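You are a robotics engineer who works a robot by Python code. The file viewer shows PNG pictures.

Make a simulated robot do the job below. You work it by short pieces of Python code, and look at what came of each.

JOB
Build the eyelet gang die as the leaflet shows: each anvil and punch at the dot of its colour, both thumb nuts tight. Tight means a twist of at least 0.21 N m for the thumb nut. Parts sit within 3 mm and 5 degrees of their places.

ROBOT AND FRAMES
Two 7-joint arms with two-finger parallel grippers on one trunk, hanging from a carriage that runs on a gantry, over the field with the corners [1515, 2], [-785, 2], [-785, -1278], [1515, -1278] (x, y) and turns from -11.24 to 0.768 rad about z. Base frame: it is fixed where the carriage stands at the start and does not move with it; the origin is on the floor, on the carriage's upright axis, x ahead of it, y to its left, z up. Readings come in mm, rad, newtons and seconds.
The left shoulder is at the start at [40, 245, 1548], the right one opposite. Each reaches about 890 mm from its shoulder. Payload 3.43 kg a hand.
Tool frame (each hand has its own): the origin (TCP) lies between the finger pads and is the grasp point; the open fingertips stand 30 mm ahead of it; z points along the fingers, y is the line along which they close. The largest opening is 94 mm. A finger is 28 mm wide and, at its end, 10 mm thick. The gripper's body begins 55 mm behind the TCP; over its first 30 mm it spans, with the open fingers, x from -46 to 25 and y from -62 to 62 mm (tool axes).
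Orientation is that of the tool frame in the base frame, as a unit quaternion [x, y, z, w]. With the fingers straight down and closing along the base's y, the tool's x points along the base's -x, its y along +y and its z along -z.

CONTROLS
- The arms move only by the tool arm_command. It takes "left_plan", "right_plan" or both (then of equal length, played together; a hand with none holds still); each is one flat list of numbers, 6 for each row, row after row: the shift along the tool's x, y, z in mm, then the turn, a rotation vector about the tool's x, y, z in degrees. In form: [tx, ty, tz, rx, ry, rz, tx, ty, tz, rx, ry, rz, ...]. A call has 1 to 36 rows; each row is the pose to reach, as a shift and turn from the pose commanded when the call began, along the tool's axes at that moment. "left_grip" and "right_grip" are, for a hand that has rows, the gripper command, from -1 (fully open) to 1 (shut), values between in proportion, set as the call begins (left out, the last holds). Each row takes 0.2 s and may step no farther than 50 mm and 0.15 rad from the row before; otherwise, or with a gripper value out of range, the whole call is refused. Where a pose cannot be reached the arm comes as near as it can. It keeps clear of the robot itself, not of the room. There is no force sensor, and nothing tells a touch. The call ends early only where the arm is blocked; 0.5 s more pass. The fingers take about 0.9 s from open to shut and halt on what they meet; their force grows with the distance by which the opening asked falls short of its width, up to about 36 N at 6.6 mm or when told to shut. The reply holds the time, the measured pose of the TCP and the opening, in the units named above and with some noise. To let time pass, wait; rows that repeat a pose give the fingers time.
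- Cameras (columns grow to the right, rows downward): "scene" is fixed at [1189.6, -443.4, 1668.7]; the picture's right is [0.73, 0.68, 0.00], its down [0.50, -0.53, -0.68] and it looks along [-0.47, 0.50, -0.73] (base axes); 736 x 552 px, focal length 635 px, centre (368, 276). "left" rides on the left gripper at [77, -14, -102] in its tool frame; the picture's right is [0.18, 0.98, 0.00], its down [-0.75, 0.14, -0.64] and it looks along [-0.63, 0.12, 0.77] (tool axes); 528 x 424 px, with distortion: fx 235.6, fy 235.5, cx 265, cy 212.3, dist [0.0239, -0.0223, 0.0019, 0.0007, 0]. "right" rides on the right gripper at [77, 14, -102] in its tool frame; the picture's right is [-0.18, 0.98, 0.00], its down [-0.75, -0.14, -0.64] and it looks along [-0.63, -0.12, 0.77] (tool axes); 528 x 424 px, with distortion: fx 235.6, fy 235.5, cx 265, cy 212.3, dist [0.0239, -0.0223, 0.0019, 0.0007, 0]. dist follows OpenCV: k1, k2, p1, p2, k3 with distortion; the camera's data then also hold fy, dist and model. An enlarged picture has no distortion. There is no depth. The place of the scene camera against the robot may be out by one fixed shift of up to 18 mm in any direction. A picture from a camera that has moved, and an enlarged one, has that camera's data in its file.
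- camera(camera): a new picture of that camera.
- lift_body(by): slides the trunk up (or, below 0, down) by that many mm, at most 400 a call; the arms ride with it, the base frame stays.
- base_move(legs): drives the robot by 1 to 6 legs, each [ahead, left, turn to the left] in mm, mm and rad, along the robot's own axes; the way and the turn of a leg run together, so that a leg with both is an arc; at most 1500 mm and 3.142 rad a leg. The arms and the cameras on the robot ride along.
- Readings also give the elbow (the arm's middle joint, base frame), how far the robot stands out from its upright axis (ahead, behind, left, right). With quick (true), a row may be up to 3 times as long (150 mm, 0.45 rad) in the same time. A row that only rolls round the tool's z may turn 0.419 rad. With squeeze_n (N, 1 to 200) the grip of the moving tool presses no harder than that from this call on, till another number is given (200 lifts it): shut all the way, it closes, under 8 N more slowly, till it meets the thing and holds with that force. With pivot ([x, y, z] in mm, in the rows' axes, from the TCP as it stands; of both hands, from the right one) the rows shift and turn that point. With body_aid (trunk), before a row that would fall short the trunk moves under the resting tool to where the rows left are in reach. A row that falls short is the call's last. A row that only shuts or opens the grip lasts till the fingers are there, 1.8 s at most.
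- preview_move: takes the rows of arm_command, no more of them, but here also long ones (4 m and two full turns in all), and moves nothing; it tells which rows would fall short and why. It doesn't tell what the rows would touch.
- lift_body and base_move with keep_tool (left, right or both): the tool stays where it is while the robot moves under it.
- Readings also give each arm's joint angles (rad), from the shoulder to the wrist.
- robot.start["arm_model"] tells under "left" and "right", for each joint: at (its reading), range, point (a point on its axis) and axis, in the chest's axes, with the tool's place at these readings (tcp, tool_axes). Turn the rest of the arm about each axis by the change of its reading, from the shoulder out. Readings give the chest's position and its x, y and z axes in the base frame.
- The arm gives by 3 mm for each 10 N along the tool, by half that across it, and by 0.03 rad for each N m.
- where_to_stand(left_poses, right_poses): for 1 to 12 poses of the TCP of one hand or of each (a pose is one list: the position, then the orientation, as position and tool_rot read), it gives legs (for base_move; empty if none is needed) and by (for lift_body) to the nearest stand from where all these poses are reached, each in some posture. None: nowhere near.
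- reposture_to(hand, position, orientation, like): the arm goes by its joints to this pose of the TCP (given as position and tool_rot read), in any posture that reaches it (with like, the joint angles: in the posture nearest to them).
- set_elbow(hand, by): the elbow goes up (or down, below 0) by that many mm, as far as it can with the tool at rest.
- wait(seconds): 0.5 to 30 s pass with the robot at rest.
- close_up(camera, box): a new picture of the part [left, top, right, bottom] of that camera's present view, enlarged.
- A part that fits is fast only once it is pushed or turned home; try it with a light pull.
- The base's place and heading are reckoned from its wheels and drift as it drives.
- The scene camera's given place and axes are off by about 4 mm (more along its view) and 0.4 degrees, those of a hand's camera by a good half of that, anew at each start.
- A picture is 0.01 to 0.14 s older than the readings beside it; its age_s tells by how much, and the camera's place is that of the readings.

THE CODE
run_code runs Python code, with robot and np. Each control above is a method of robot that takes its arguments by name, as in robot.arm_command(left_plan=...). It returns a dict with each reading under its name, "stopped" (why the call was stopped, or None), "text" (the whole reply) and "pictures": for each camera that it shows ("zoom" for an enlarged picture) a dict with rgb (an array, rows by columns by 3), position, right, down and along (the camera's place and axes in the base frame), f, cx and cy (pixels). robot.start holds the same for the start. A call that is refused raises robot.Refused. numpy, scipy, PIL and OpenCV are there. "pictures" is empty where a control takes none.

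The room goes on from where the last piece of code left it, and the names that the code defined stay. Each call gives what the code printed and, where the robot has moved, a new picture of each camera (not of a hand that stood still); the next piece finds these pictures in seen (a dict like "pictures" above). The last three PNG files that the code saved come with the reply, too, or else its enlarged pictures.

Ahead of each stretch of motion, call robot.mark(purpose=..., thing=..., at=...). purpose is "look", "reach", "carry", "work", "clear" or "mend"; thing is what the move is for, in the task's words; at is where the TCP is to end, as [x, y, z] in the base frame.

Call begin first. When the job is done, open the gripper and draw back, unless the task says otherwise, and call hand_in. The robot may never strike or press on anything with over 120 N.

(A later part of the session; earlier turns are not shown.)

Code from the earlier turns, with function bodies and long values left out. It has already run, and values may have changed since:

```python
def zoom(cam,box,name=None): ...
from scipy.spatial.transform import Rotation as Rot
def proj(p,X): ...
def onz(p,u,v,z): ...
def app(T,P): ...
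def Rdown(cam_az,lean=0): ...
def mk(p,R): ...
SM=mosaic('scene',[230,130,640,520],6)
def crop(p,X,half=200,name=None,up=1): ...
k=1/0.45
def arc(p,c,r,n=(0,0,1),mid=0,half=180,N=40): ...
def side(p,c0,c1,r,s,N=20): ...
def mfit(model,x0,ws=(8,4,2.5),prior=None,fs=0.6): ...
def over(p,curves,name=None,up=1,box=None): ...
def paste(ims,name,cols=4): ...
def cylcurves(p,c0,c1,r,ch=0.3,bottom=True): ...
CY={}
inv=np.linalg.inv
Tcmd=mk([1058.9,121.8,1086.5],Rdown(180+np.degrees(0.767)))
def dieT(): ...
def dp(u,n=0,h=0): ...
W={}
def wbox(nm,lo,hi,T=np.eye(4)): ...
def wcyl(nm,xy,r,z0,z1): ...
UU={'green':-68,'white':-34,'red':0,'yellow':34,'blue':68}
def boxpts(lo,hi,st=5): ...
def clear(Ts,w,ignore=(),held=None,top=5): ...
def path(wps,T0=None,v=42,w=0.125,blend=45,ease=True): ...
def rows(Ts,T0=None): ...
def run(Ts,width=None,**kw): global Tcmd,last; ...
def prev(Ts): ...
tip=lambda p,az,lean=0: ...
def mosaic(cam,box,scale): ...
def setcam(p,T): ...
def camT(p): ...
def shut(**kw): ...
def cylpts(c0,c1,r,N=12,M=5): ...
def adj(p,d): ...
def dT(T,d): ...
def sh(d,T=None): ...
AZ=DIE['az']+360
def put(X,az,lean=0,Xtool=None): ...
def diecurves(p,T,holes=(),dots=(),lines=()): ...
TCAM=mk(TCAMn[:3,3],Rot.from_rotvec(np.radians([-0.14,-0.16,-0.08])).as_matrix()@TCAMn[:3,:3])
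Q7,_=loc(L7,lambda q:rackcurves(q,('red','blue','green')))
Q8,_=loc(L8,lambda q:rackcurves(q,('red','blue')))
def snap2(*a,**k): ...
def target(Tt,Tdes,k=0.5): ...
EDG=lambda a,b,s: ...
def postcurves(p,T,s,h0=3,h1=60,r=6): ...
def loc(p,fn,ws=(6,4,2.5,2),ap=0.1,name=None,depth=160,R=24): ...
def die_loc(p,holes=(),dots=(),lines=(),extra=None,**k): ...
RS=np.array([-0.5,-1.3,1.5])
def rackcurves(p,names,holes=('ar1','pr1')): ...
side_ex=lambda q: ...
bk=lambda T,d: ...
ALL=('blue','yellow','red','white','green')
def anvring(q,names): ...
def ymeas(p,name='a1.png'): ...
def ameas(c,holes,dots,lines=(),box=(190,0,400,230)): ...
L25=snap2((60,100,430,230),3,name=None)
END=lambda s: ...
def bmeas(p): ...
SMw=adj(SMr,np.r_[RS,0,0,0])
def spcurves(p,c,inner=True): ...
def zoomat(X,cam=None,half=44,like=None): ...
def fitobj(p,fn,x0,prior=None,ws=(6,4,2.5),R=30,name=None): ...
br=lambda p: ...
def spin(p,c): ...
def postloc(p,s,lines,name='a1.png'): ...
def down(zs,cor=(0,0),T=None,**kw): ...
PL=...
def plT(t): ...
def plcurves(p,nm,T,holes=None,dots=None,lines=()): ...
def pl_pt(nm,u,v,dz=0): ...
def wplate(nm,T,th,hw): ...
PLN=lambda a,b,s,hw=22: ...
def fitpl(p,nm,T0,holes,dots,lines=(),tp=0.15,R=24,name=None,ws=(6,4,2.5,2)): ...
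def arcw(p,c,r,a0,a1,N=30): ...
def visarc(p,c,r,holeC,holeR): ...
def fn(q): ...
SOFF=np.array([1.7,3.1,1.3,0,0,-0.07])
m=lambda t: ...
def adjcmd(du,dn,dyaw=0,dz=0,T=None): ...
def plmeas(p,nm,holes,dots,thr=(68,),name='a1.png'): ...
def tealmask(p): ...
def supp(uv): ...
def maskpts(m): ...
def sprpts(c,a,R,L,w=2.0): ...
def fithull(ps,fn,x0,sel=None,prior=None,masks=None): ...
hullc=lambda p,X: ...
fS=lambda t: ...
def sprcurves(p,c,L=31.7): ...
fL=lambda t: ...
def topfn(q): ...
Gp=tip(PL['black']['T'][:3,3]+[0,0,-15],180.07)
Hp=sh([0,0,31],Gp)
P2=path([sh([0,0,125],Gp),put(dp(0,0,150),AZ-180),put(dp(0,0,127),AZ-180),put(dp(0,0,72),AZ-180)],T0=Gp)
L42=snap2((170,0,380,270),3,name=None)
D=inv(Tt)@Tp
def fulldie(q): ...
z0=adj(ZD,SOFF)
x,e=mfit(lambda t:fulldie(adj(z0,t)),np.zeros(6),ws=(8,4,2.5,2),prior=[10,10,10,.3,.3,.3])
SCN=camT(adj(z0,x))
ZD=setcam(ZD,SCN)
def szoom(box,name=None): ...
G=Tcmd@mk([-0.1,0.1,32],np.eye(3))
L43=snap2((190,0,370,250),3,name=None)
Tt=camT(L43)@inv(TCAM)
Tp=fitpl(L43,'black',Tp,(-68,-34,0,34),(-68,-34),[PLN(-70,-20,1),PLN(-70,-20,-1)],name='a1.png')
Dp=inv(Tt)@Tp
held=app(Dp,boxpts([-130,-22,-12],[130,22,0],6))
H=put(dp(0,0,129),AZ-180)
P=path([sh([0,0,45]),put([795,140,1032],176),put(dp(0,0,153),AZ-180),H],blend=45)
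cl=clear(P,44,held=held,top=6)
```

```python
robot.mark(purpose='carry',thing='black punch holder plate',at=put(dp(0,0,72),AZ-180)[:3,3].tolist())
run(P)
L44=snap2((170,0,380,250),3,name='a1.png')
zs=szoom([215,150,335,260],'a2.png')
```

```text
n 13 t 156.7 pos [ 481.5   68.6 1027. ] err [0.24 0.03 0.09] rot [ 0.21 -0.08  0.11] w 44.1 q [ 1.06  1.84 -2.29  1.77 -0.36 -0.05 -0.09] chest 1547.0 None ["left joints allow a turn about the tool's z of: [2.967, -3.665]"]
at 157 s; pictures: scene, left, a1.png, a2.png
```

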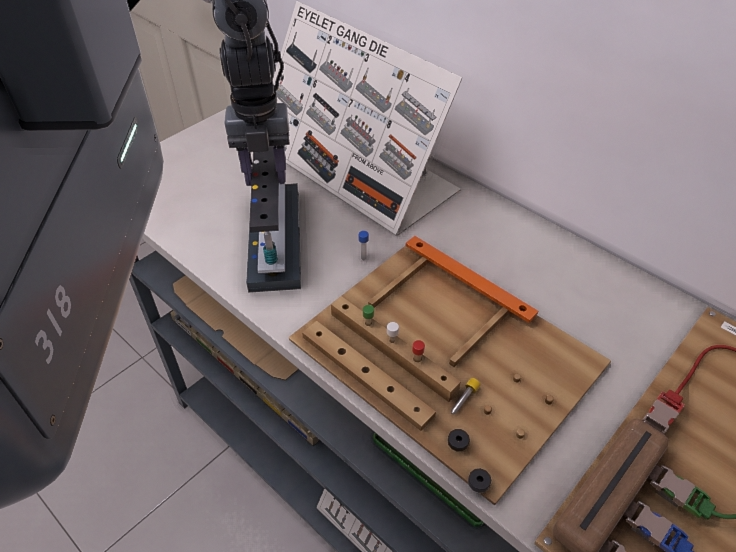

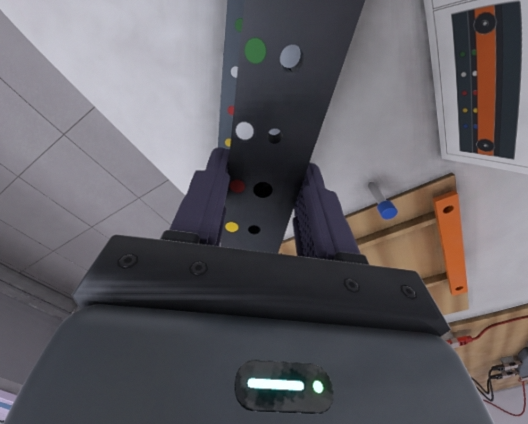

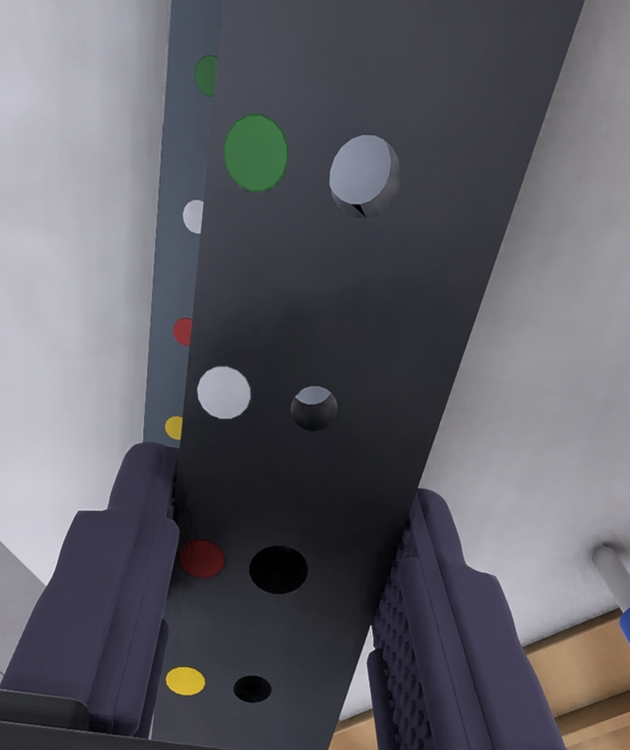

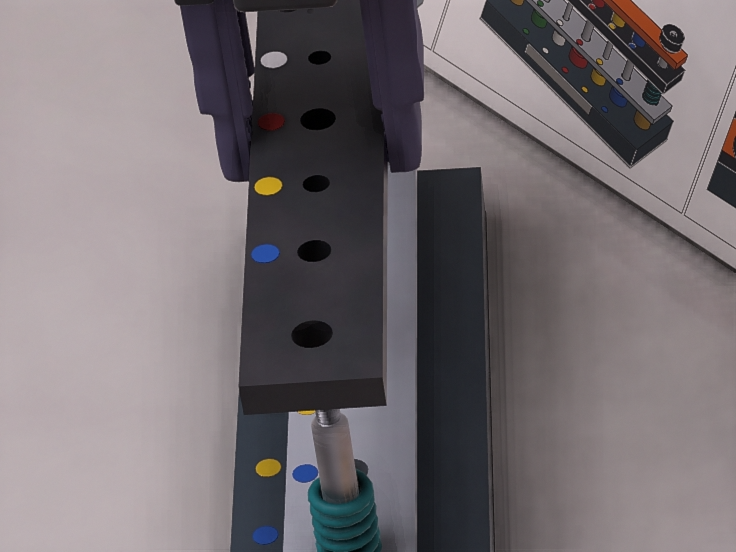

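```python
def jointpl(p,zs,nm,hfn,holes,dots,slines=()):
    Tt0=camT(p)@inv(TCAM)
    def m(t):
        T=dT(Tt0,t);q=setcam(p,T@TCAM);return hfn(q)+plcurves(zs,nm,T@Dp,holes,dots,slines)
    x,e=mfit(m,np.zeros(6),ws=(8,5,3,2),prior=[3,3,3,.15,.15,.3]);T=dT(Tt0,x);Dd=inv(dieT())@T@Dp
    print('d',x,'res',round(e,2),'tool-cmd',T[:3,3]-Tcmd[:3,3],'plate',Dd[:3,3],'holes',app(Dd,[[-108,0,0],[108,0,0]]))
    over(p,m(x),'a1.png');over(zs,m(x),'a2.png');return Dd
Tt=camT(L44)@inv(TCAM);Tp=fitpl(L44,'black',Tt@Dp,(-68,-34,0,34),(-68,-34),[PLN(-70,-20,1),PLN(-70,-20,-1)],R=4);Dp=inv(Tt)@Tp;print(Dp[:3,3])
hfn=lambda q:diecurves(q,dieT(),(),(),[EDG(-80,35,-1)])+[(q,arcw(q,dp(UU[c],-33,0.23),4.45,195,345)) for c in ('green','white','red','yellow')]
Dd=jointpl(L44,zs,'black',hfn,(-34,0,34,68,108),(-34,0,34,68))
```

```text
plate [ 481.46   66.2  1012.24] az -41.57 d [-0.01  0.01  0.03 -0.04 -0.02  0.05] res 0.23
[-1.13 -0.01 15.28]
d [ 1.15 -0.5  -1.39  0.1  -0.01 -0.09] res 0.11 tool-cmd [ 0.51 -2.12 -0.79] plate [  1.77  -1.21 128.24] holes [[-106.23   -1.47  128.57]
 [ 109.77   -0.94  127.91]]
at 157 s; pictures: a1.png, a2.png
```

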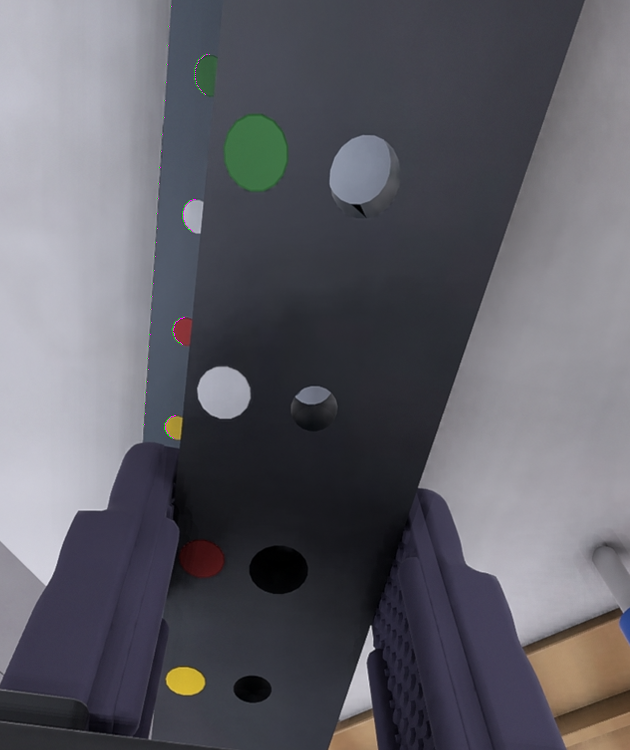

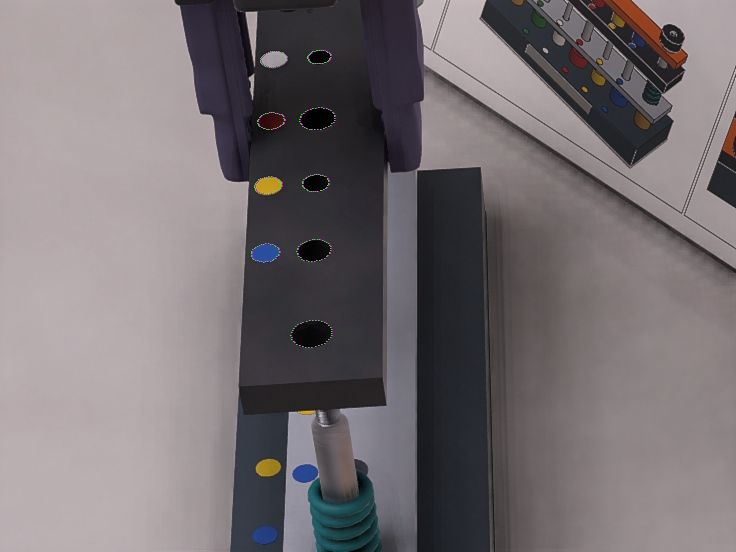

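```python
T0=adjcmd(-1.2,0.8,-0.1)
r=down([2,7,14,20],T=T0)
L45=snap2((170,0,380,250),3,name=None);zs=szoom([215,150,335,260])
hfn=lambda q:diecurves(q,dieT(),(),(),[EDG(-80,25,-1)])+[(q,arcw(q,dp(UU[c],-33,0.23),4.45,195,345)) for c in ('green','white','red')]
Dd=jointpl(L45,zs,'black',hfn,(-34,0,34,68),(0,34,68))
```

```text
n 4 t 157.8 pos [ 481.5   70.  1007.3] err [0.6  0.03 0.39] rot [ 0.15  0.07 -0.19] w 44.1 q [ 0.98  1.73 -2.31  1.7  -0.24 -0.04 -0.04] chest 1551.3 None ["left joints allow a turn about the tool's z of: [2.967, -3.142]"]
d [-0.17 -0.29  0.04  0.15  0.08 -0.06] res 0.11 tool-cmd [ 0.45 -1.68 -0.78] plate [  0.21  -0.14 108.25] holes [[-107.78    0.42  108.66]
 [ 108.21   -0.71  107.83]]
at 158 s; pictures: scene, left, a1.png, a2.png
```

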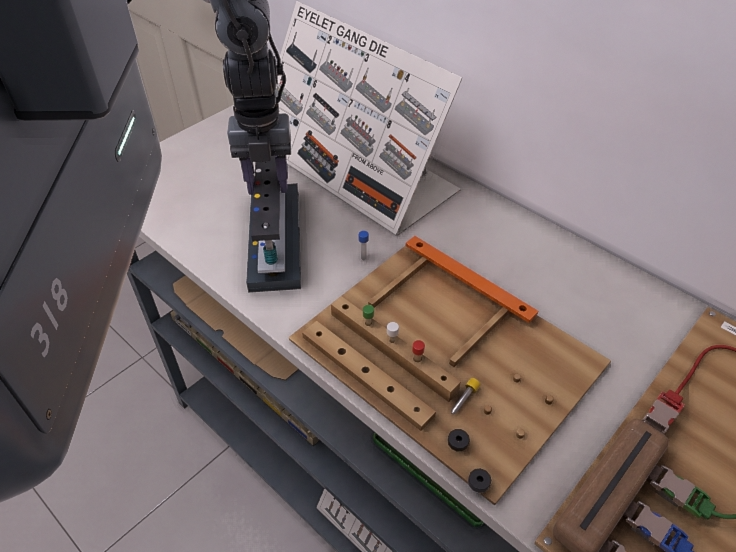

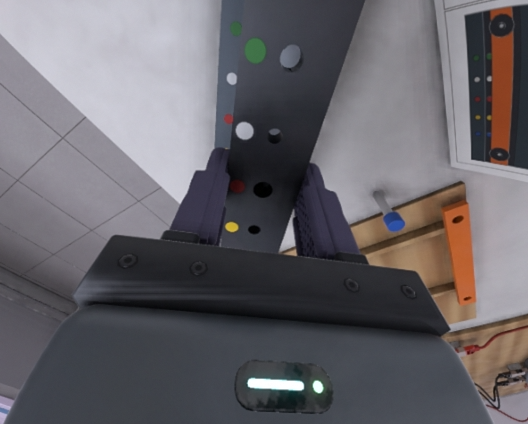

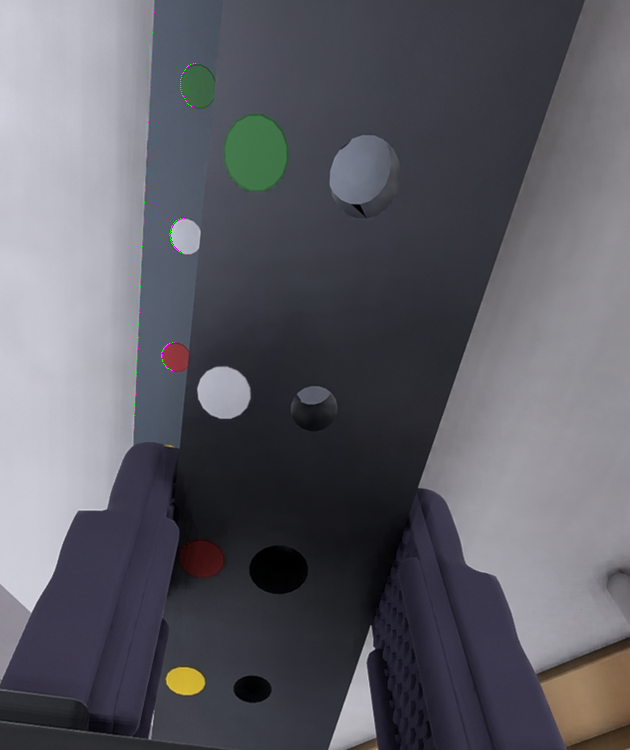

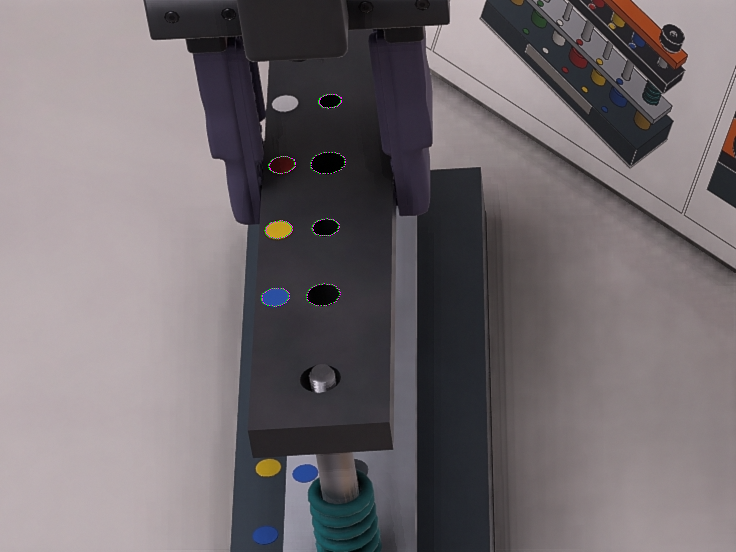

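```python
T0=adjcmd(-0.1,0.1,0.2)
r=down([3,7,11,16],T=T0)
if r['left_position'][2]-Tcmd[2,3]<3.5 and not r['stopped']:
    r=down([23,30,35,37.5],T=T0)
    L46=snap2((170,0,380,250),3,name=None);zs=szoom([215,170,335,280])
    hfn=lambda q:diecurves(q,dieT(),(),('green','white'),[EDG(-80,5,-1)])
    Dd=jointpl(L46,zs,'black',hfn,(0,34,108),(34,68))
```

```text
n 4 t 159.1 pos [481.3  70.  990. ] err [ 0.41 -0.11 -0.91] rot [-0.07  0.15 -0.03] w 44.1 q [ 0.88  1.66 -2.29  1.66 -0.17 -0.03  0.02] chest 1551.5 None ["left joints allow a turn about the tool's z of: [2.967, -2.967]"]
n 4 t 160.2 pos [482.   69.8 971.4] err [ 1.11 -0.31  1.99] rot [-0.21  0.08 -0.14] w 44.1 q [ 0.85  1.58 -2.32  1.6  -0.1  -0.02  0.07] chest 1551.5 None ["left joints allow a turn about the tool's z of: [2.967, -2.793]"]
d [ 0.89 -0.9  -1.07  0.08  0.05 -0.09] res 0.16 tool-cmd [ 0.91 -1.46  1.96] plate [ 0.33  0.39 73.49] holes [[-107.67    0.34   73.8 ]
 [ 108.33    0.44   73.18]]
at 160 s; pictures: scene, left, a1.png, a2.png
```

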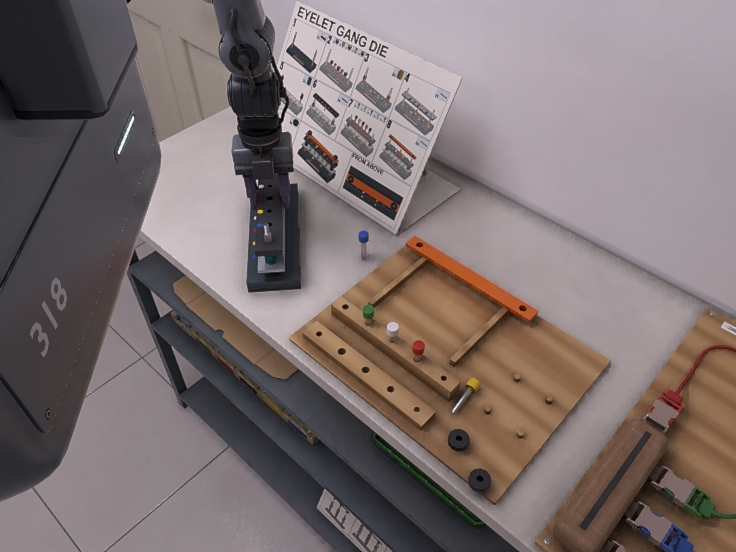

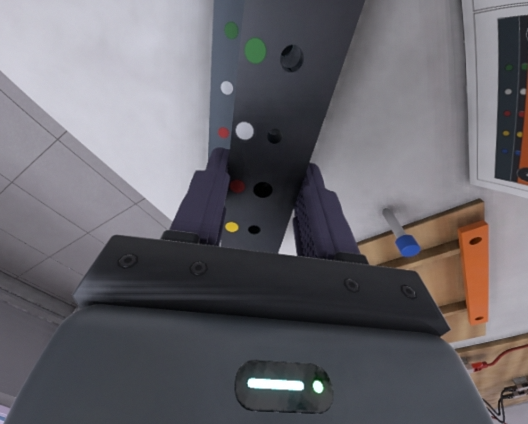

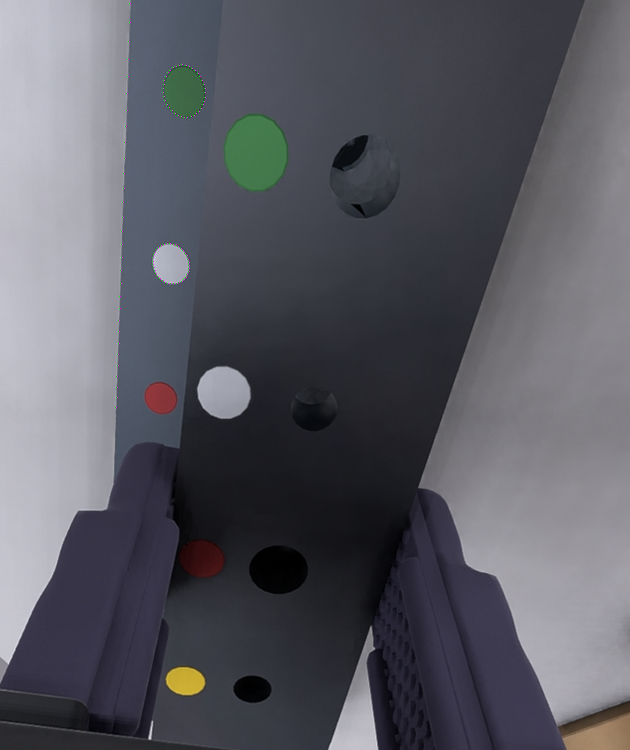

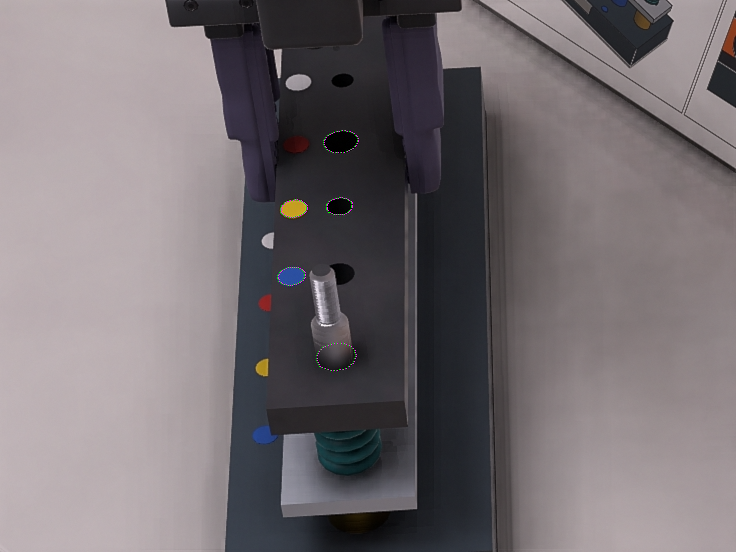

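```python
def axv(az,el): return np.array([np.cos(az)*np.cos(el),np.sin(az)*np.cos(el),np.sin(el)])
def ypc(p,t,rs=4.0):
    c=np.array(t[:3]);a=axv(t[3],t[4])
    return [(p,x) for x in (side(p,c-a,c-13*a,9,1),side(p,c-a,c-13*a,9,-1),arc(p,c,9,a,0,70),arc(p,c-13.8*a,8.8,a,0,70),side(p,c+8*a,c+40*a,rs,1),side(p,c+8*a,c+40*a,rs,-1),arc(p,c+t[5]*a,t[6],a,180,60))]
cY=crop(SMw,(640*k,720*k),130,'a2.png',up=2)
Q7w=adj(Q7,np.r_[RS,0,0,0]);Q8w=adj(Q8,np.r_[RS,0,0,0])
q25,_=loc(L25,lambda q:rackcurves(q,(),('ar1','ar4','ar5','pr2')))
hc=onz(cY,*proj(cY,onz(SMw,651*k,696*k,876.3)),876.3);tp=onz(SMw,603*k,765*k,870);print(hc,tp)
d=tp-hc;t0=[*hc,np.arctan2(d[1],d[0]),-0.12,np.linalg.norm(d),2]
x,e=mfit(lambda t:ypc(cY,t),t0,ws=(12,8,4,3),prior=[5,5,.05,1,.002,5,.3]);print(x,np.degrees(x[3:5]),e);YP=x
over(cY,ypc(cY,x),'a1.png');over(q25,ypc(q25,x),'a2.png',box=[0,100,250,360],up=2.5)
# standing blue punch
def bpc(p,t): c=np.array([t[0],t[1],t[2]]);return cylcurves(p,c,c+[0,0,14],8.95)+[(p,side(p,c-[0,0,14],c-[0,0,40],4.95,s)) for s in (1,-1)]+[(p,arc(p,c-[0,0,t[3]],t[4],mid=0,half=40))]
c0=onz(SMw,*proj(SM,[*CY['bp'][:2],908]),912)
x,e=mfit(lambda t:bpc(SMw,t),[*c0,51,3],ws=(10,6,3),prior=[5,5,.01,5,.01]);print(x,e);BP=x;over(SMw,bpc(SMw,x),'a3.png',box='auto',up=3)
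```

```text
loc shift [-3  0] adj [-0.81 -0.52  0.91 -0.06  0.01 -0.04] res 0.16 tool-cmd [-0.88  0.64  0.06] [ 0.08 -0.06  0.14] tool-meas [-0.49 -0.01 -0.1 ]
[947.39  43.32 876.3 ] [952.77  -5.26 870.  ]
[947.75  41.18 876.3   -1.48  -0.1   47.38   2.04] [-84.73  -5.65] 0.23101731510206808
[640.21 138.4  912.    49.97   3.  ] 0.3951872136923702
at 160 s; pictures: a1.png, a2.png, a3.png
```

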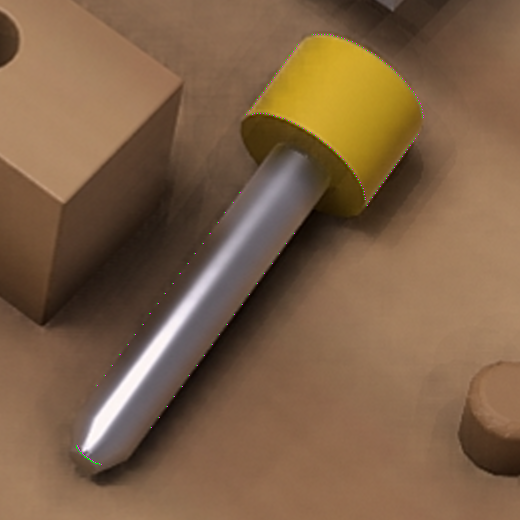

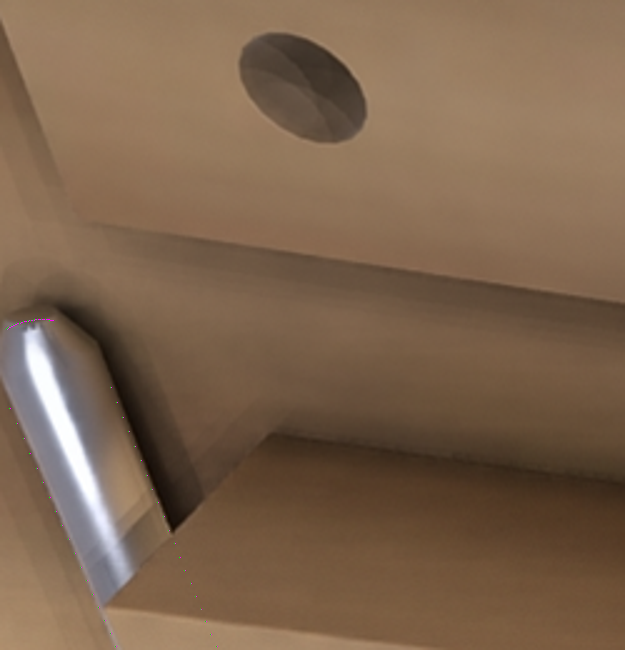

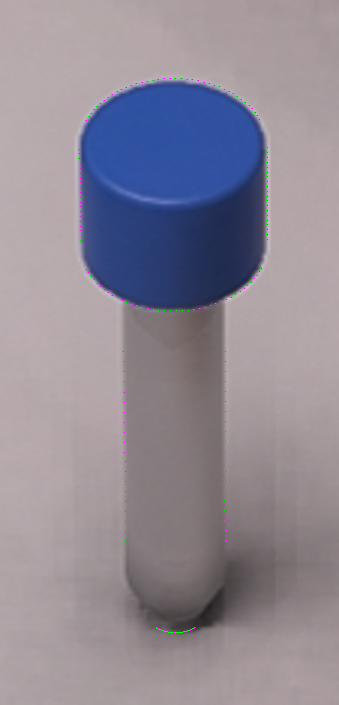

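```python
PL['black']['T']=dieT()@mk([0,0,73],np.eye(3));wplate('black',PL['black']['T'],12,22)
wbox('rail1',[730,42,867],[742,225,882]);wbox('rail2',[886,42,867],[898,225,882])
yc=YP[:3].copy();yaz=np.degrees(YP[3])+360;yel=-6.0;ya=axv(YP[3],np.radians(yel));TH=37
ah=axv(YP[3],0)
Gy=tip(yc-4.7*ah+[0,0,0.9],yaz,TH);Hy=bk(Gy,30)
P=path([sh([0,0,48]),tip([700,130,1000],190,10),sh([0,10,45],Hy),Hy],blend=45);cl=clear(P,54,top=5);print(len(P),cl,clear([Gy],28))
Xt=app(inv(Gy),yc)[0];held=app(inv(Gy),np.r_[cylpts(yc,yc-14*ya,9),cylpts(yc,yc+50*ya,4)]);LY=-(90+yel-TH)
print(Rdown(228,LY)@Gy[:3,:3].T@ya,LY)
for az in (228,245):
    P2=path([sh([0,6,75],Gy),put([740,70,1040],(yaz+az)/2,-8),put(dp(34,8,150),az,LY),put(dp(34,0,127),az,LY),put(dp(34,0,81),az,LY)],T0=Gy);print(len(P2),clear(P2,18,top=6),clear(P2[:-5],18,held=held,top=3))
    prev(P[::2]+[Gy]+P2)
```

```text
24 [(5.6, 'fing', 'black', 0), (15.0, 'fing', 'rail2', 23), (24.0, 'fing', 'prack', 23), (25.8, 'fing', 'tray', 23), (29.4, 'fing', 'peg0', 23)] [(1.9, 'fing', 'tray', 0), (3.0, 'fing', 'prack', 0), (9.9, 'fing', 'table', 0), (13.4, 'fing', 'peg2', 0), (18.8, 'fing', 'rail2', 0)]
[ 0. -0. -1.] -47.0
19 [(3.3, 'fing', 'black', 18), (10.6, 'fing', 'prack', 0), (21.6, 'fing', 'tray', 0), (29.6, 'fing', 'table', 0), (29.9, 'fing', 'peg2', 0), (30.3, 'fing', 'rail2', 0)] [(9.4, 'held', 'prack', 0), (10.6, 'fing', 'prack', 0), (19.4, 'held', 'tray', 0)]
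preview: every row is in reach
18 [(3.3, 'fing', 'black', 17), (10.6, 'fing', 'prack', 0), (21.7, 'fing', 'tray', 0), (29.7, 'fing', 'table', 0), (29.9, 'fing', 'peg2', 0), (30.3, 'fing', 'rail2', 0)] [(9.4, 'held', 'prack', 0), (10.6, 'fing', 'prack', 0), (19.4, 'held', 'tray', 0)]
preview: every row is in reach
at 160 s; pictures: scene
```

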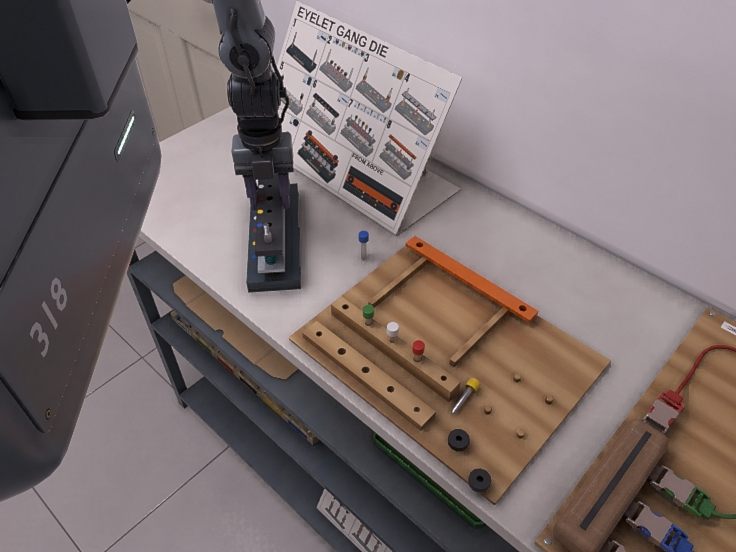

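```python
robot.mark(purpose='clear',thing='black punch holder plate',at=P[2][:3,3].tolist())
run([Tcmd],width=54)
robot.mark(purpose='reach',thing='yellow punch',at=Gy[:3,3].tolist())
run(P)
L47=snap2((170,50,400,250),3.5,name='a1.png')
zs=szoom([225,140,335,295],'a2.png')
```

```text
n 1 t 162.0 pos [481.   71.9 969.9] err [0.11 1.79 0.49] rot [-0.21  0.08 -0.14] w 54.2 q [ 0.84  1.57 -2.32  1.59 -0.09 -0.01  0.07] chest 1551.5 None ["left joints allow a turn about the tool's z of: [2.967, -2.793]"]
n 24 t 167.2 pos [944.   81.4 925.4] err [-0.01 -0.42  0.28] rot [-0.16  0.08  0.09] w 54.2 q [ 0.92  0.34 -1.97  0.36 -1.11  0.84  2.54] chest 1550.6 None ["left joints allow a turn about the tool's z of: [6.283, -0.524]"]
at 167 s; pictures: scene, left, a1.png, a2.png
```

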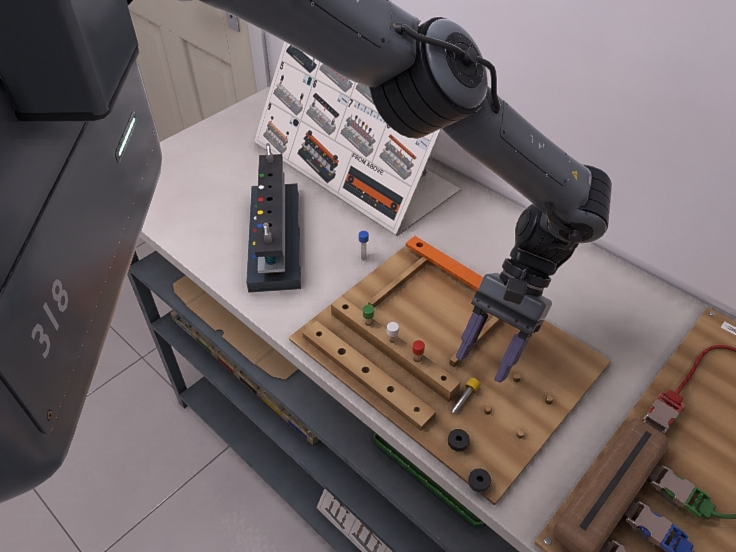

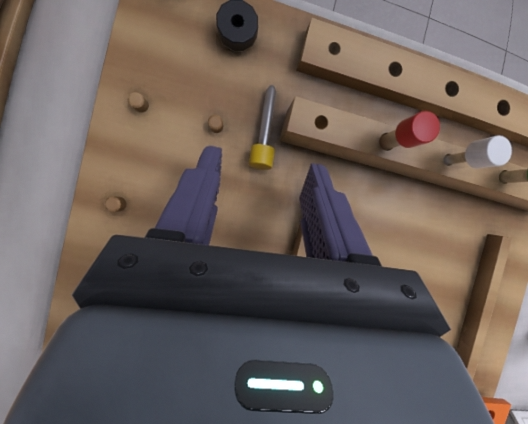

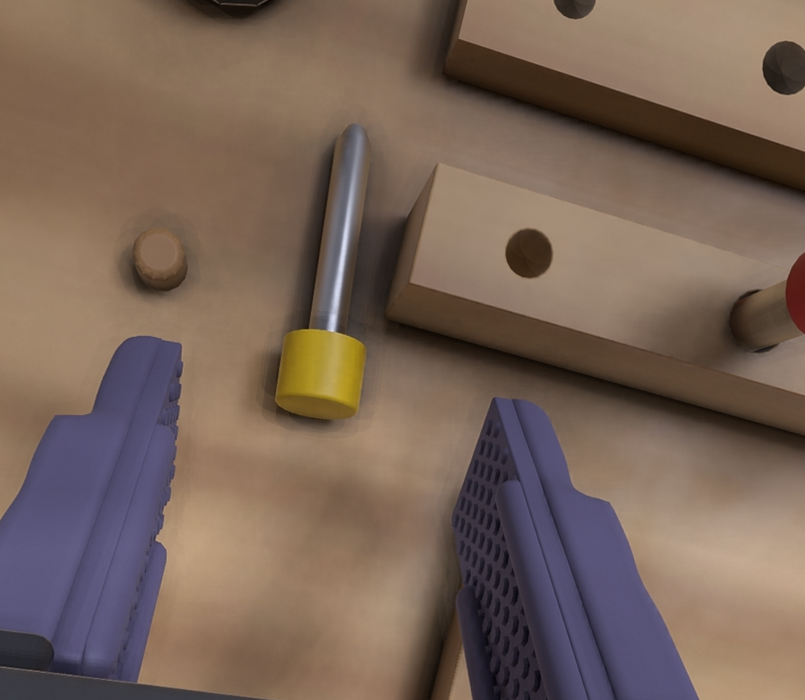

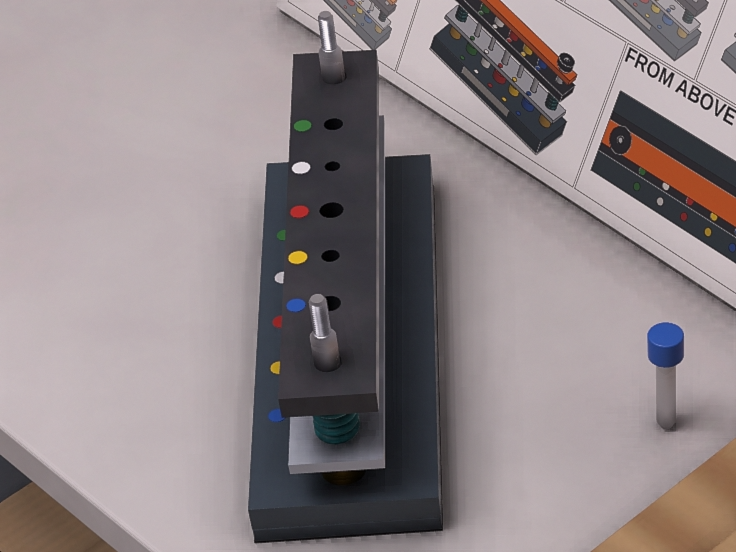

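```python
def blkT(t): return dieT()@mk([t[0],t[1],t[2]],Rot.from_euler('zy',[t[3],t[4]],degrees=True).as_matrix())
x,e=mfit(lambda t:plcurves(zs,'black',blkT(t),(-68,-34,0,34),None),[0,0,73,0,0],ws=(6,3,2),prior=[.2,1,5,.3,.3]);print('black',x,e);PL['black']['T']=blkT(x)
pa=snap2((230,20,430,150),3,name=None)
def rk(q): return rackcurves(q,(),('ar5','ar4','pr2'))
q,Tt=loc(pa,rk,depth=170);qq=setcam(L47,camT(q))
zz=zoomat(yc+15*ya,like=qq,half=60)
def ypc(p,t,rs=4.0):
    c=np.array(t[:3]);a=axv(t[3],t[4])
    return [(p,x) for x in (side(p,c-a,c-13*a,9,1),side(p,c-a,c-13*a,9,-1),arc(p,c,9,a,0,70),arc(p,c-13.8*a,8.8,a,180,70),side(p,c+8*a,c+40*a,rs,1),side(p,c+8*a,c+40*a,rs,-1))]
x=fitobj(zz,ypc,[*yc,YP[3],np.radians(-6.3)],prior=[3,3,.1,.3,.002],name='a1.png');print(np.degrees(x[3:]));YP2=x
print('tip',onz(qq,354,124,871),np.linalg.norm(onz(qq,354,124,871)-x[:3]),'rack corner',onz(qq,409,283,895.5),onz(qq,387,318,867.5),onz(qq,439,163,895.5))
```

```text
black [ 0.01  0.25 71.8  -0.    0.02] 0.1257856469635616
loc shift [-5  2] adj [-1.07 -0.57  0.24 -0.04 -0.03 -0.03] res 0.25 tool-cmd [-1.02  0.17  1.39] [-0.05 -0.03  0.13] tool-meas [-1.01  0.59  1.11]
fit [947.69  41.26 876.3   -1.48  -0.12] shift [0 0] res 0.09
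[-84.98  -6.64]
tip [952.57  -8.01 871.  ] 49.796678383189196 rack corner [935.64  29.83 895.5 ] [934.92  29.69 867.5 ] [935.52   6.21 895.5 ]
at 167 s; pictures: a1.png
```

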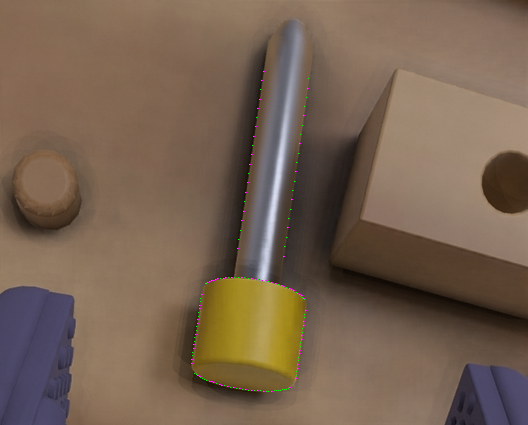

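```python
wplate('black',PL['black']['T'],12,22)
yc=YP2[:3].copy();yaz=np.degrees(YP2[3])+360;yel=-6.5;ya=axv(YP2[3],np.radians(yel));ah=axv(YP2[3],0);LY=-(90+yel-TH)
Gy=tip(yc-4.7*ah+[0,0,0.9],yaz,TH);G=target(Tt,Gy,0.5);prev([G])
run([bk(G,21),bk(G,11),bk(G,4),G],width=28)
pa=snap2((200,10,450,220),3,name=None);q,Tt=loc(pa,rk,depth=150)
print('tip ctr rel',(app(Tt,[0,0,30])[0]-yc),'corners',app(Tt,[[14,0,30],[-14,0,30]]))
ok=np.linalg.norm(Tt[:3,3]-Gy[:3,3])<2.2
if ok:
    shut()
    pa=snap2((200,10,450,220),3,name=None);q,Tt=loc(pa,rk,depth=150)
    zz=zoomat(yc+15*ya,like=q,half=66)
    ypc2=lambda p,t:[c for i,c in enumerate(ypc(p,t)) if i>=2]
    x=fitobj(zz,ypc2,YP2,prior=[3,3,.1,.3,.002],name='a1.png');print(np.degrees(x[3:]))
    zs=setcam(zoom('scene',[425,345,525,420],'a2.png'),camT(SMw))
```

```text
preview: every row is in reach
n 4 t 168.4 pos [946.2  64.2 900.5] err [-0.01  0.36  0.04] rot [-0.05  0.03 -0.08] w 27.9 q [ 0.88  0.28 -2.07  0.32 -0.98  0.91  2.64] chest 1550.5 None ["left joints allow a turn about the tool's z of: [6.283, -0.349]"]
loc shift [-8  5] adj [-1.45 -0.81  1.1  -0.02 -0.12  0.02] res 0.32 tool-cmd [-1.14  1.02  0.02] [-0.01  0.03 -0.09] tool-meas [-1.13  0.66 -0.02]
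tip ctr rel [-1.08  5.61  0.22] corners [[947.57  35.73 884.95]
 [945.64  58.01 868.1 ]]
n 1 t 169.2 pos [945.9  64.3 900.5] err [-0.31  0.46  0.04] rot [-0.05  0.03 -0.08] w 16.2 q [ 0.88  0.28 -2.07  0.32 -0.98  0.91  2.64] chest 1550.5 None ["left joints allow a turn about the tool's z of: [6.283, -0.349]"]
loc shift [-8  5] adj [-1.4  -0.74  0.97 -0.02 -0.13  0.03] res 0.33 tool-cmd [-1.28  1.08 -0.11] [-0.01  0.03 -0.08] tool-meas [-0.97  0.62 -0.15]
fit [947.02  41.14 876.36  -1.47  -0.12] shift [3 0] res 0.08
[-84.35  -6.64]
at 169 s; pictures: scene, left, a1.png, a2.png
```

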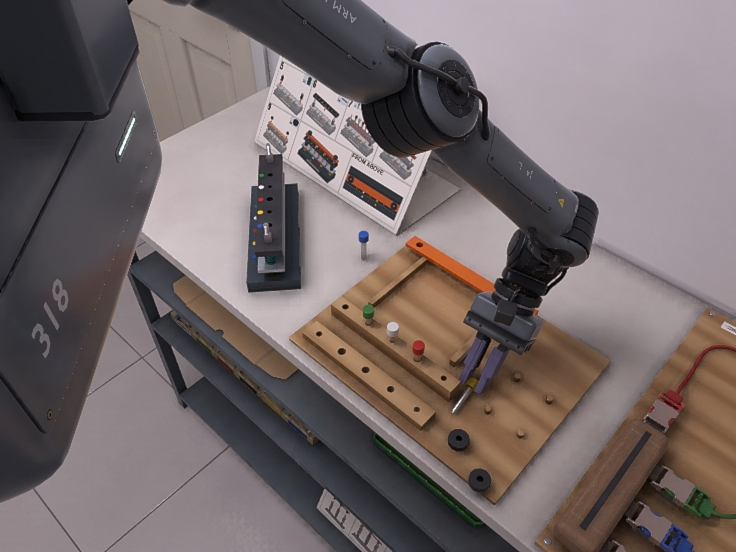

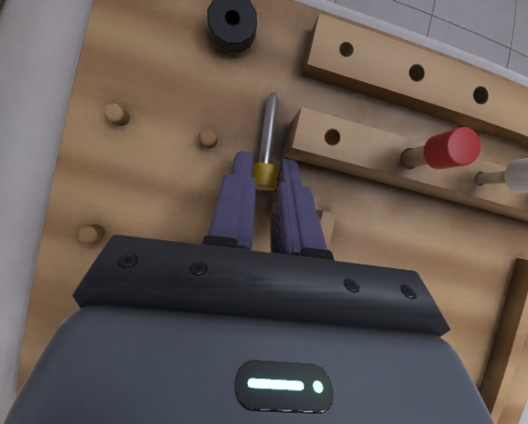

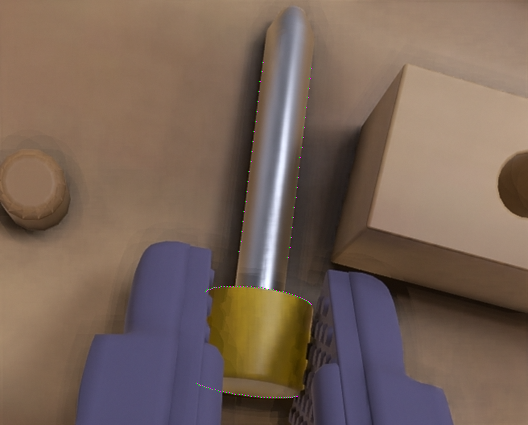

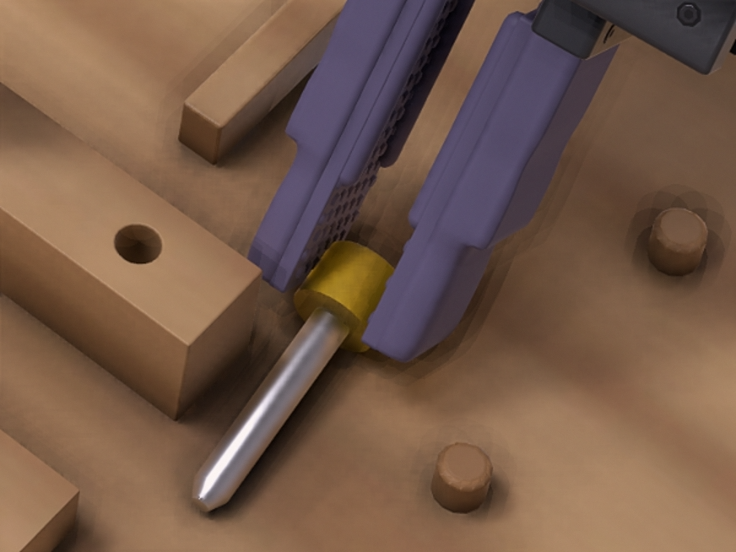

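```python
Xa=x[:3].copy();aw=axv(x[3],np.radians(-6.55));Xt=app(inv(Tt),Xa)[0];At=Tt[:3,:3].T@aw;print(Xt,At,'finger corner below head',max((np.array([s*14,0,30])-Xt)@At for s in (1,-1)))
def putv(X,az,lean,Xtool=None,Atool=None):
    Xtool=Xt if Xtool is None else Xtool;Atool=At if Atool is None else Atool
    R=Rdown(az,lean);v=R@Atool;c=np.cross(v,[0,0,-1]);R=Rot.from_rotvec(c/max(np.linalg.norm(c),1e-9)*np.arcsin(np.linalg.norm(c))).as_matrix()@R
    return mk(np.array(X,float)-R@Xtool,R)
held=np.r_[cylpts(Xt,Xt-14*At,9),cylpts(Xt,Xt+50*At,4,M=12)]
AY=235;H=putv(dp(34,0,127),AY,LY)
P=path([sh([3,8,75]),put([740,80,1045],255,-8),putv(dp(34,8,152),AY,LY),H],blend=45);cl=clear(P,16,held=held,top=5);print(len(P),cl)
pv=robot.preview_move(left_plan=rows(P+[putv(dp(34,0,h),AY,LY) for h in (100,78)]))['text'];print(pv);assert cl[0][0]>3 and 'every row' in pv
robot.mark(purpose='carry',thing='yellow punch',at=putv(dp(34,0,79),AY,LY)[:3,3].tolist())
run(P)
L48=snap2((130,20,450,220),3.5,name='a1.png')
zs=szoom([220,160,320,235],'a2.png')
```

```text
[ 4.62 -0.04 33.53] [ 0.72 -0.01  0.69] finger corner below head 4.363272460750276
17 [(5.2, 'held', 'black', 16), (10.7, 'fing', 'prack', 0), (10.9, 'held', 'prack', 0), (19.5, 'held', 'tray', 0), (21.4, 'fing', 'tray', 0)]
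every row is in reach
n 17 t 173.3 pos [ 496.8   28.3 1036. ] err [ 1.23  0.62 -0.05] rot [-0.06  0.31 -0.25] w 16.2 q [-0.11  1.37 -2.05  1.57  1.42 -0.27  1.52] chest 1550.7 None ["left joints allow a turn about the tool's z of: [4.538, -1.396]"]
at 173 s; pictures: scene, left, a1.png, a2.png
```

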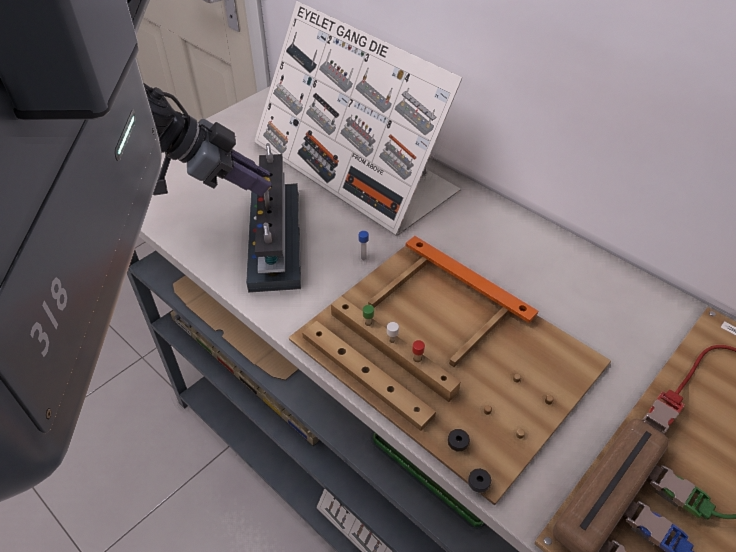

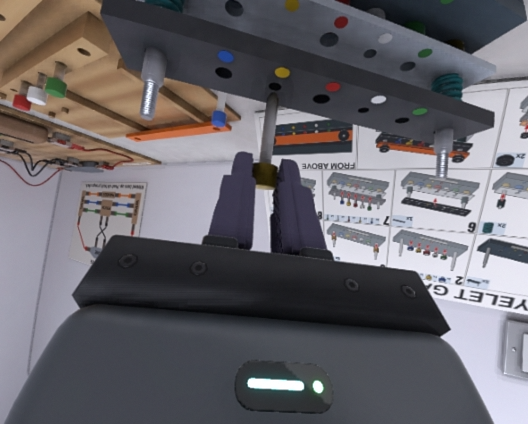

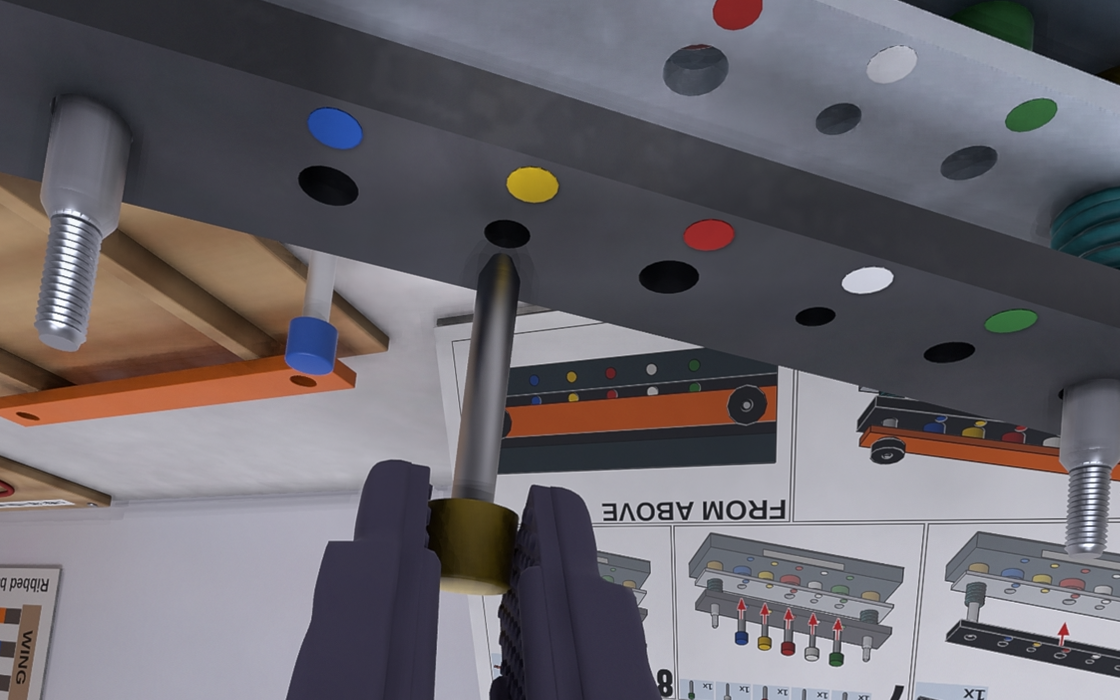

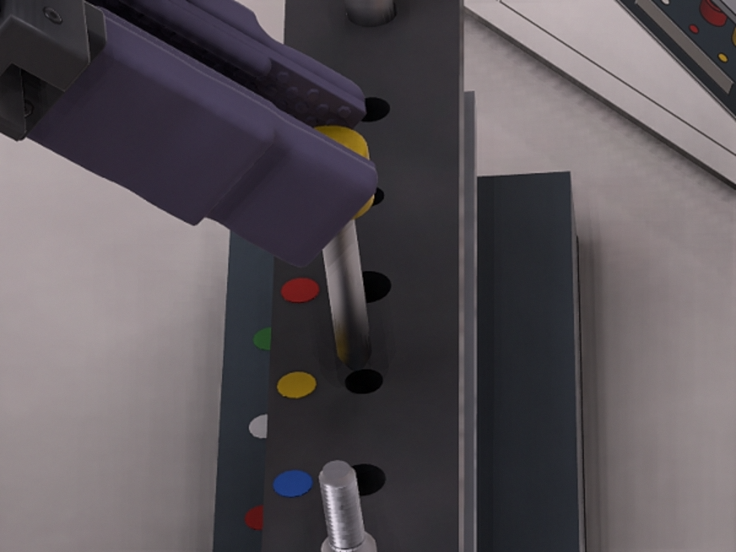

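```python
def brp(p,g=0.55):
    q=dict(p);q['rgb']=(np.clip((p['rgb']/255.)**g,0,1)*255).astype(np.uint8);q.pop('grad',None);return q
def bloc(p,holes,dots,extra=None,name=None,lines=()):
    return loc(brp(p,0.7),lambda q:plcurves(q,'black',PL['black']['T'],holes,dots,lines)+(extra(q) if extra else []),depth=165,name=name)
def shank(views,Xn,rs,rng,head=None):
    """t: tip u,n; head u,n (die axes); heights from the prediction"""
    d=app(inv(dieT()),Xn)[0]
    def m(t):
        hd=dp(t[2],t[3],d[2]);tp=dp(t[0],t[1],d[2]-50);f=lambda s:hd+(tp-hd)*s/50
        return [(p,side(p,f(a),f(b),rs,s,N=30)) for p,(a,b) in zip(views,rng) for s in (1,-1)]
    x,e=mfit(m,[d[0],d[1],d[0],d[1]],ws=(9,6,3,2),prior=[3,3,2,2]);print('pred head',d,'fit tip',x[:2],'head',x[2:],'res',round(e,2))
    paste([over(p,m(x),box='auto',up=2.5) for p in views],'a1.png');return x,d[2]
q,Tt=bloc(L48,(-68,-34,0,34,68),None)
xs,hh=shank([q,brp(zs,0.7)],app(Tt,Xt)[0],3.97,[(3,42),(12,42)])
```

```text
loc shift [-8  6] adj [-0.85  0.62 -1.16 -0.02  0.26 -0.03] res 0.1 tool-cmd [ 0.6  -0.56 -0.11] [-0.24  0.43 -0.15] tool-meas [-0.63 -1.19 -0.06]
pred head [ 34.8   -0.23 126.73] fit tip [34.7  -0.71] head [34.73 -0.1 ] res 0.16
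at 173 s; pictures: a1.png
```

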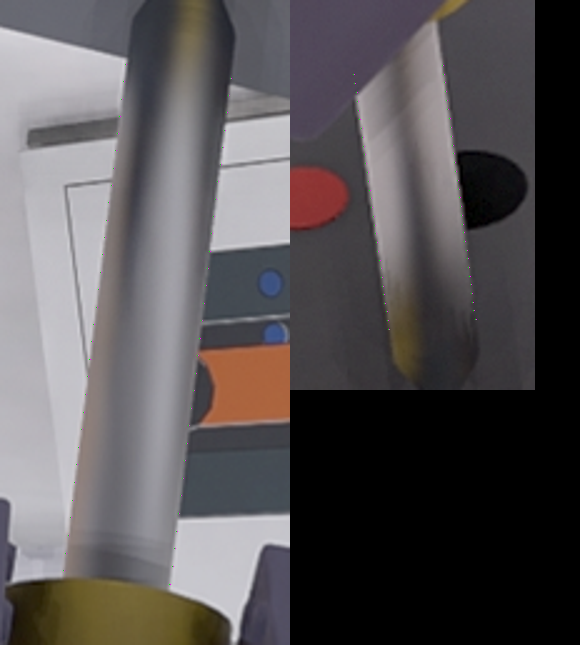

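```python
def retilt(T,hd,tp,k=1.0):
    v=(tp-hd)/np.linalg.norm(tp-hd);c=np.cross(v,[0,0,-1]);Rr=Rot.from_rotvec(c*k).as_matrix();T2=T.copy();T2[:3,:3]=Rr@T[:3,:3];T2[:3,3]=hd+Rr@(T[:3,3]-hd);return T2
T0=retilt(Tcmd,dp(xs[2],xs[3],hh),dp(xs[0],xs[1],hh-50),0.7);T0=adjcmd(-0.5,0.35,T=T0)
r=down([2,6,11,17],T=T0)
if r['left_position'][2]-Tcmd[2,3]<3 and not r['stopped']:
    r=down([26,36,43,hh-79.5],T=T0)
    L49=snap2((130,30,450,220),3.5,name='a2.png')
    q,Tt=bloc(L49,(-68,-34,68),(-68,-34,68));print(app(inv(dieT()),app(Tt,Xt)))
```

```text
n 4 t 174.6 pos [ 494.8   28.1 1017.6] err [-0.46 -0.01 -1.27] rot [ 0.09 -0.07 -0.21] w 16.2 q [-0.25  1.32 -1.87  1.49  1.39 -0.25  1.54] chest 1550.7 None ["left joints allow a turn about the tool's z of: [4.538, -1.396]"]
n 4 t 175.8 pos [494.2  29.2 988.9] err [-1.06  1.09  0.25] rot [-0.07  0.02 -0.28] w 16.2 q [-0.31  1.24 -1.77  1.38  1.33 -0.24  1.58] chest 1550.2 None ["left joints allow a turn about the tool's z of: [4.538, -1.396]"]
loc shift [-2  6] adj [ 0.14 -0.67 -0.55 -0.13  0.3   0.04] res 0.19 tool-cmd [ 0.01 -0.04 -1.02] [-0.07  0.14 -0.04] tool-meas [ 1.07 -1.13 -1.28]
[[33.52  0.26 78.7 ]]
at 176 s; pictures: scene, left, a2.png
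```

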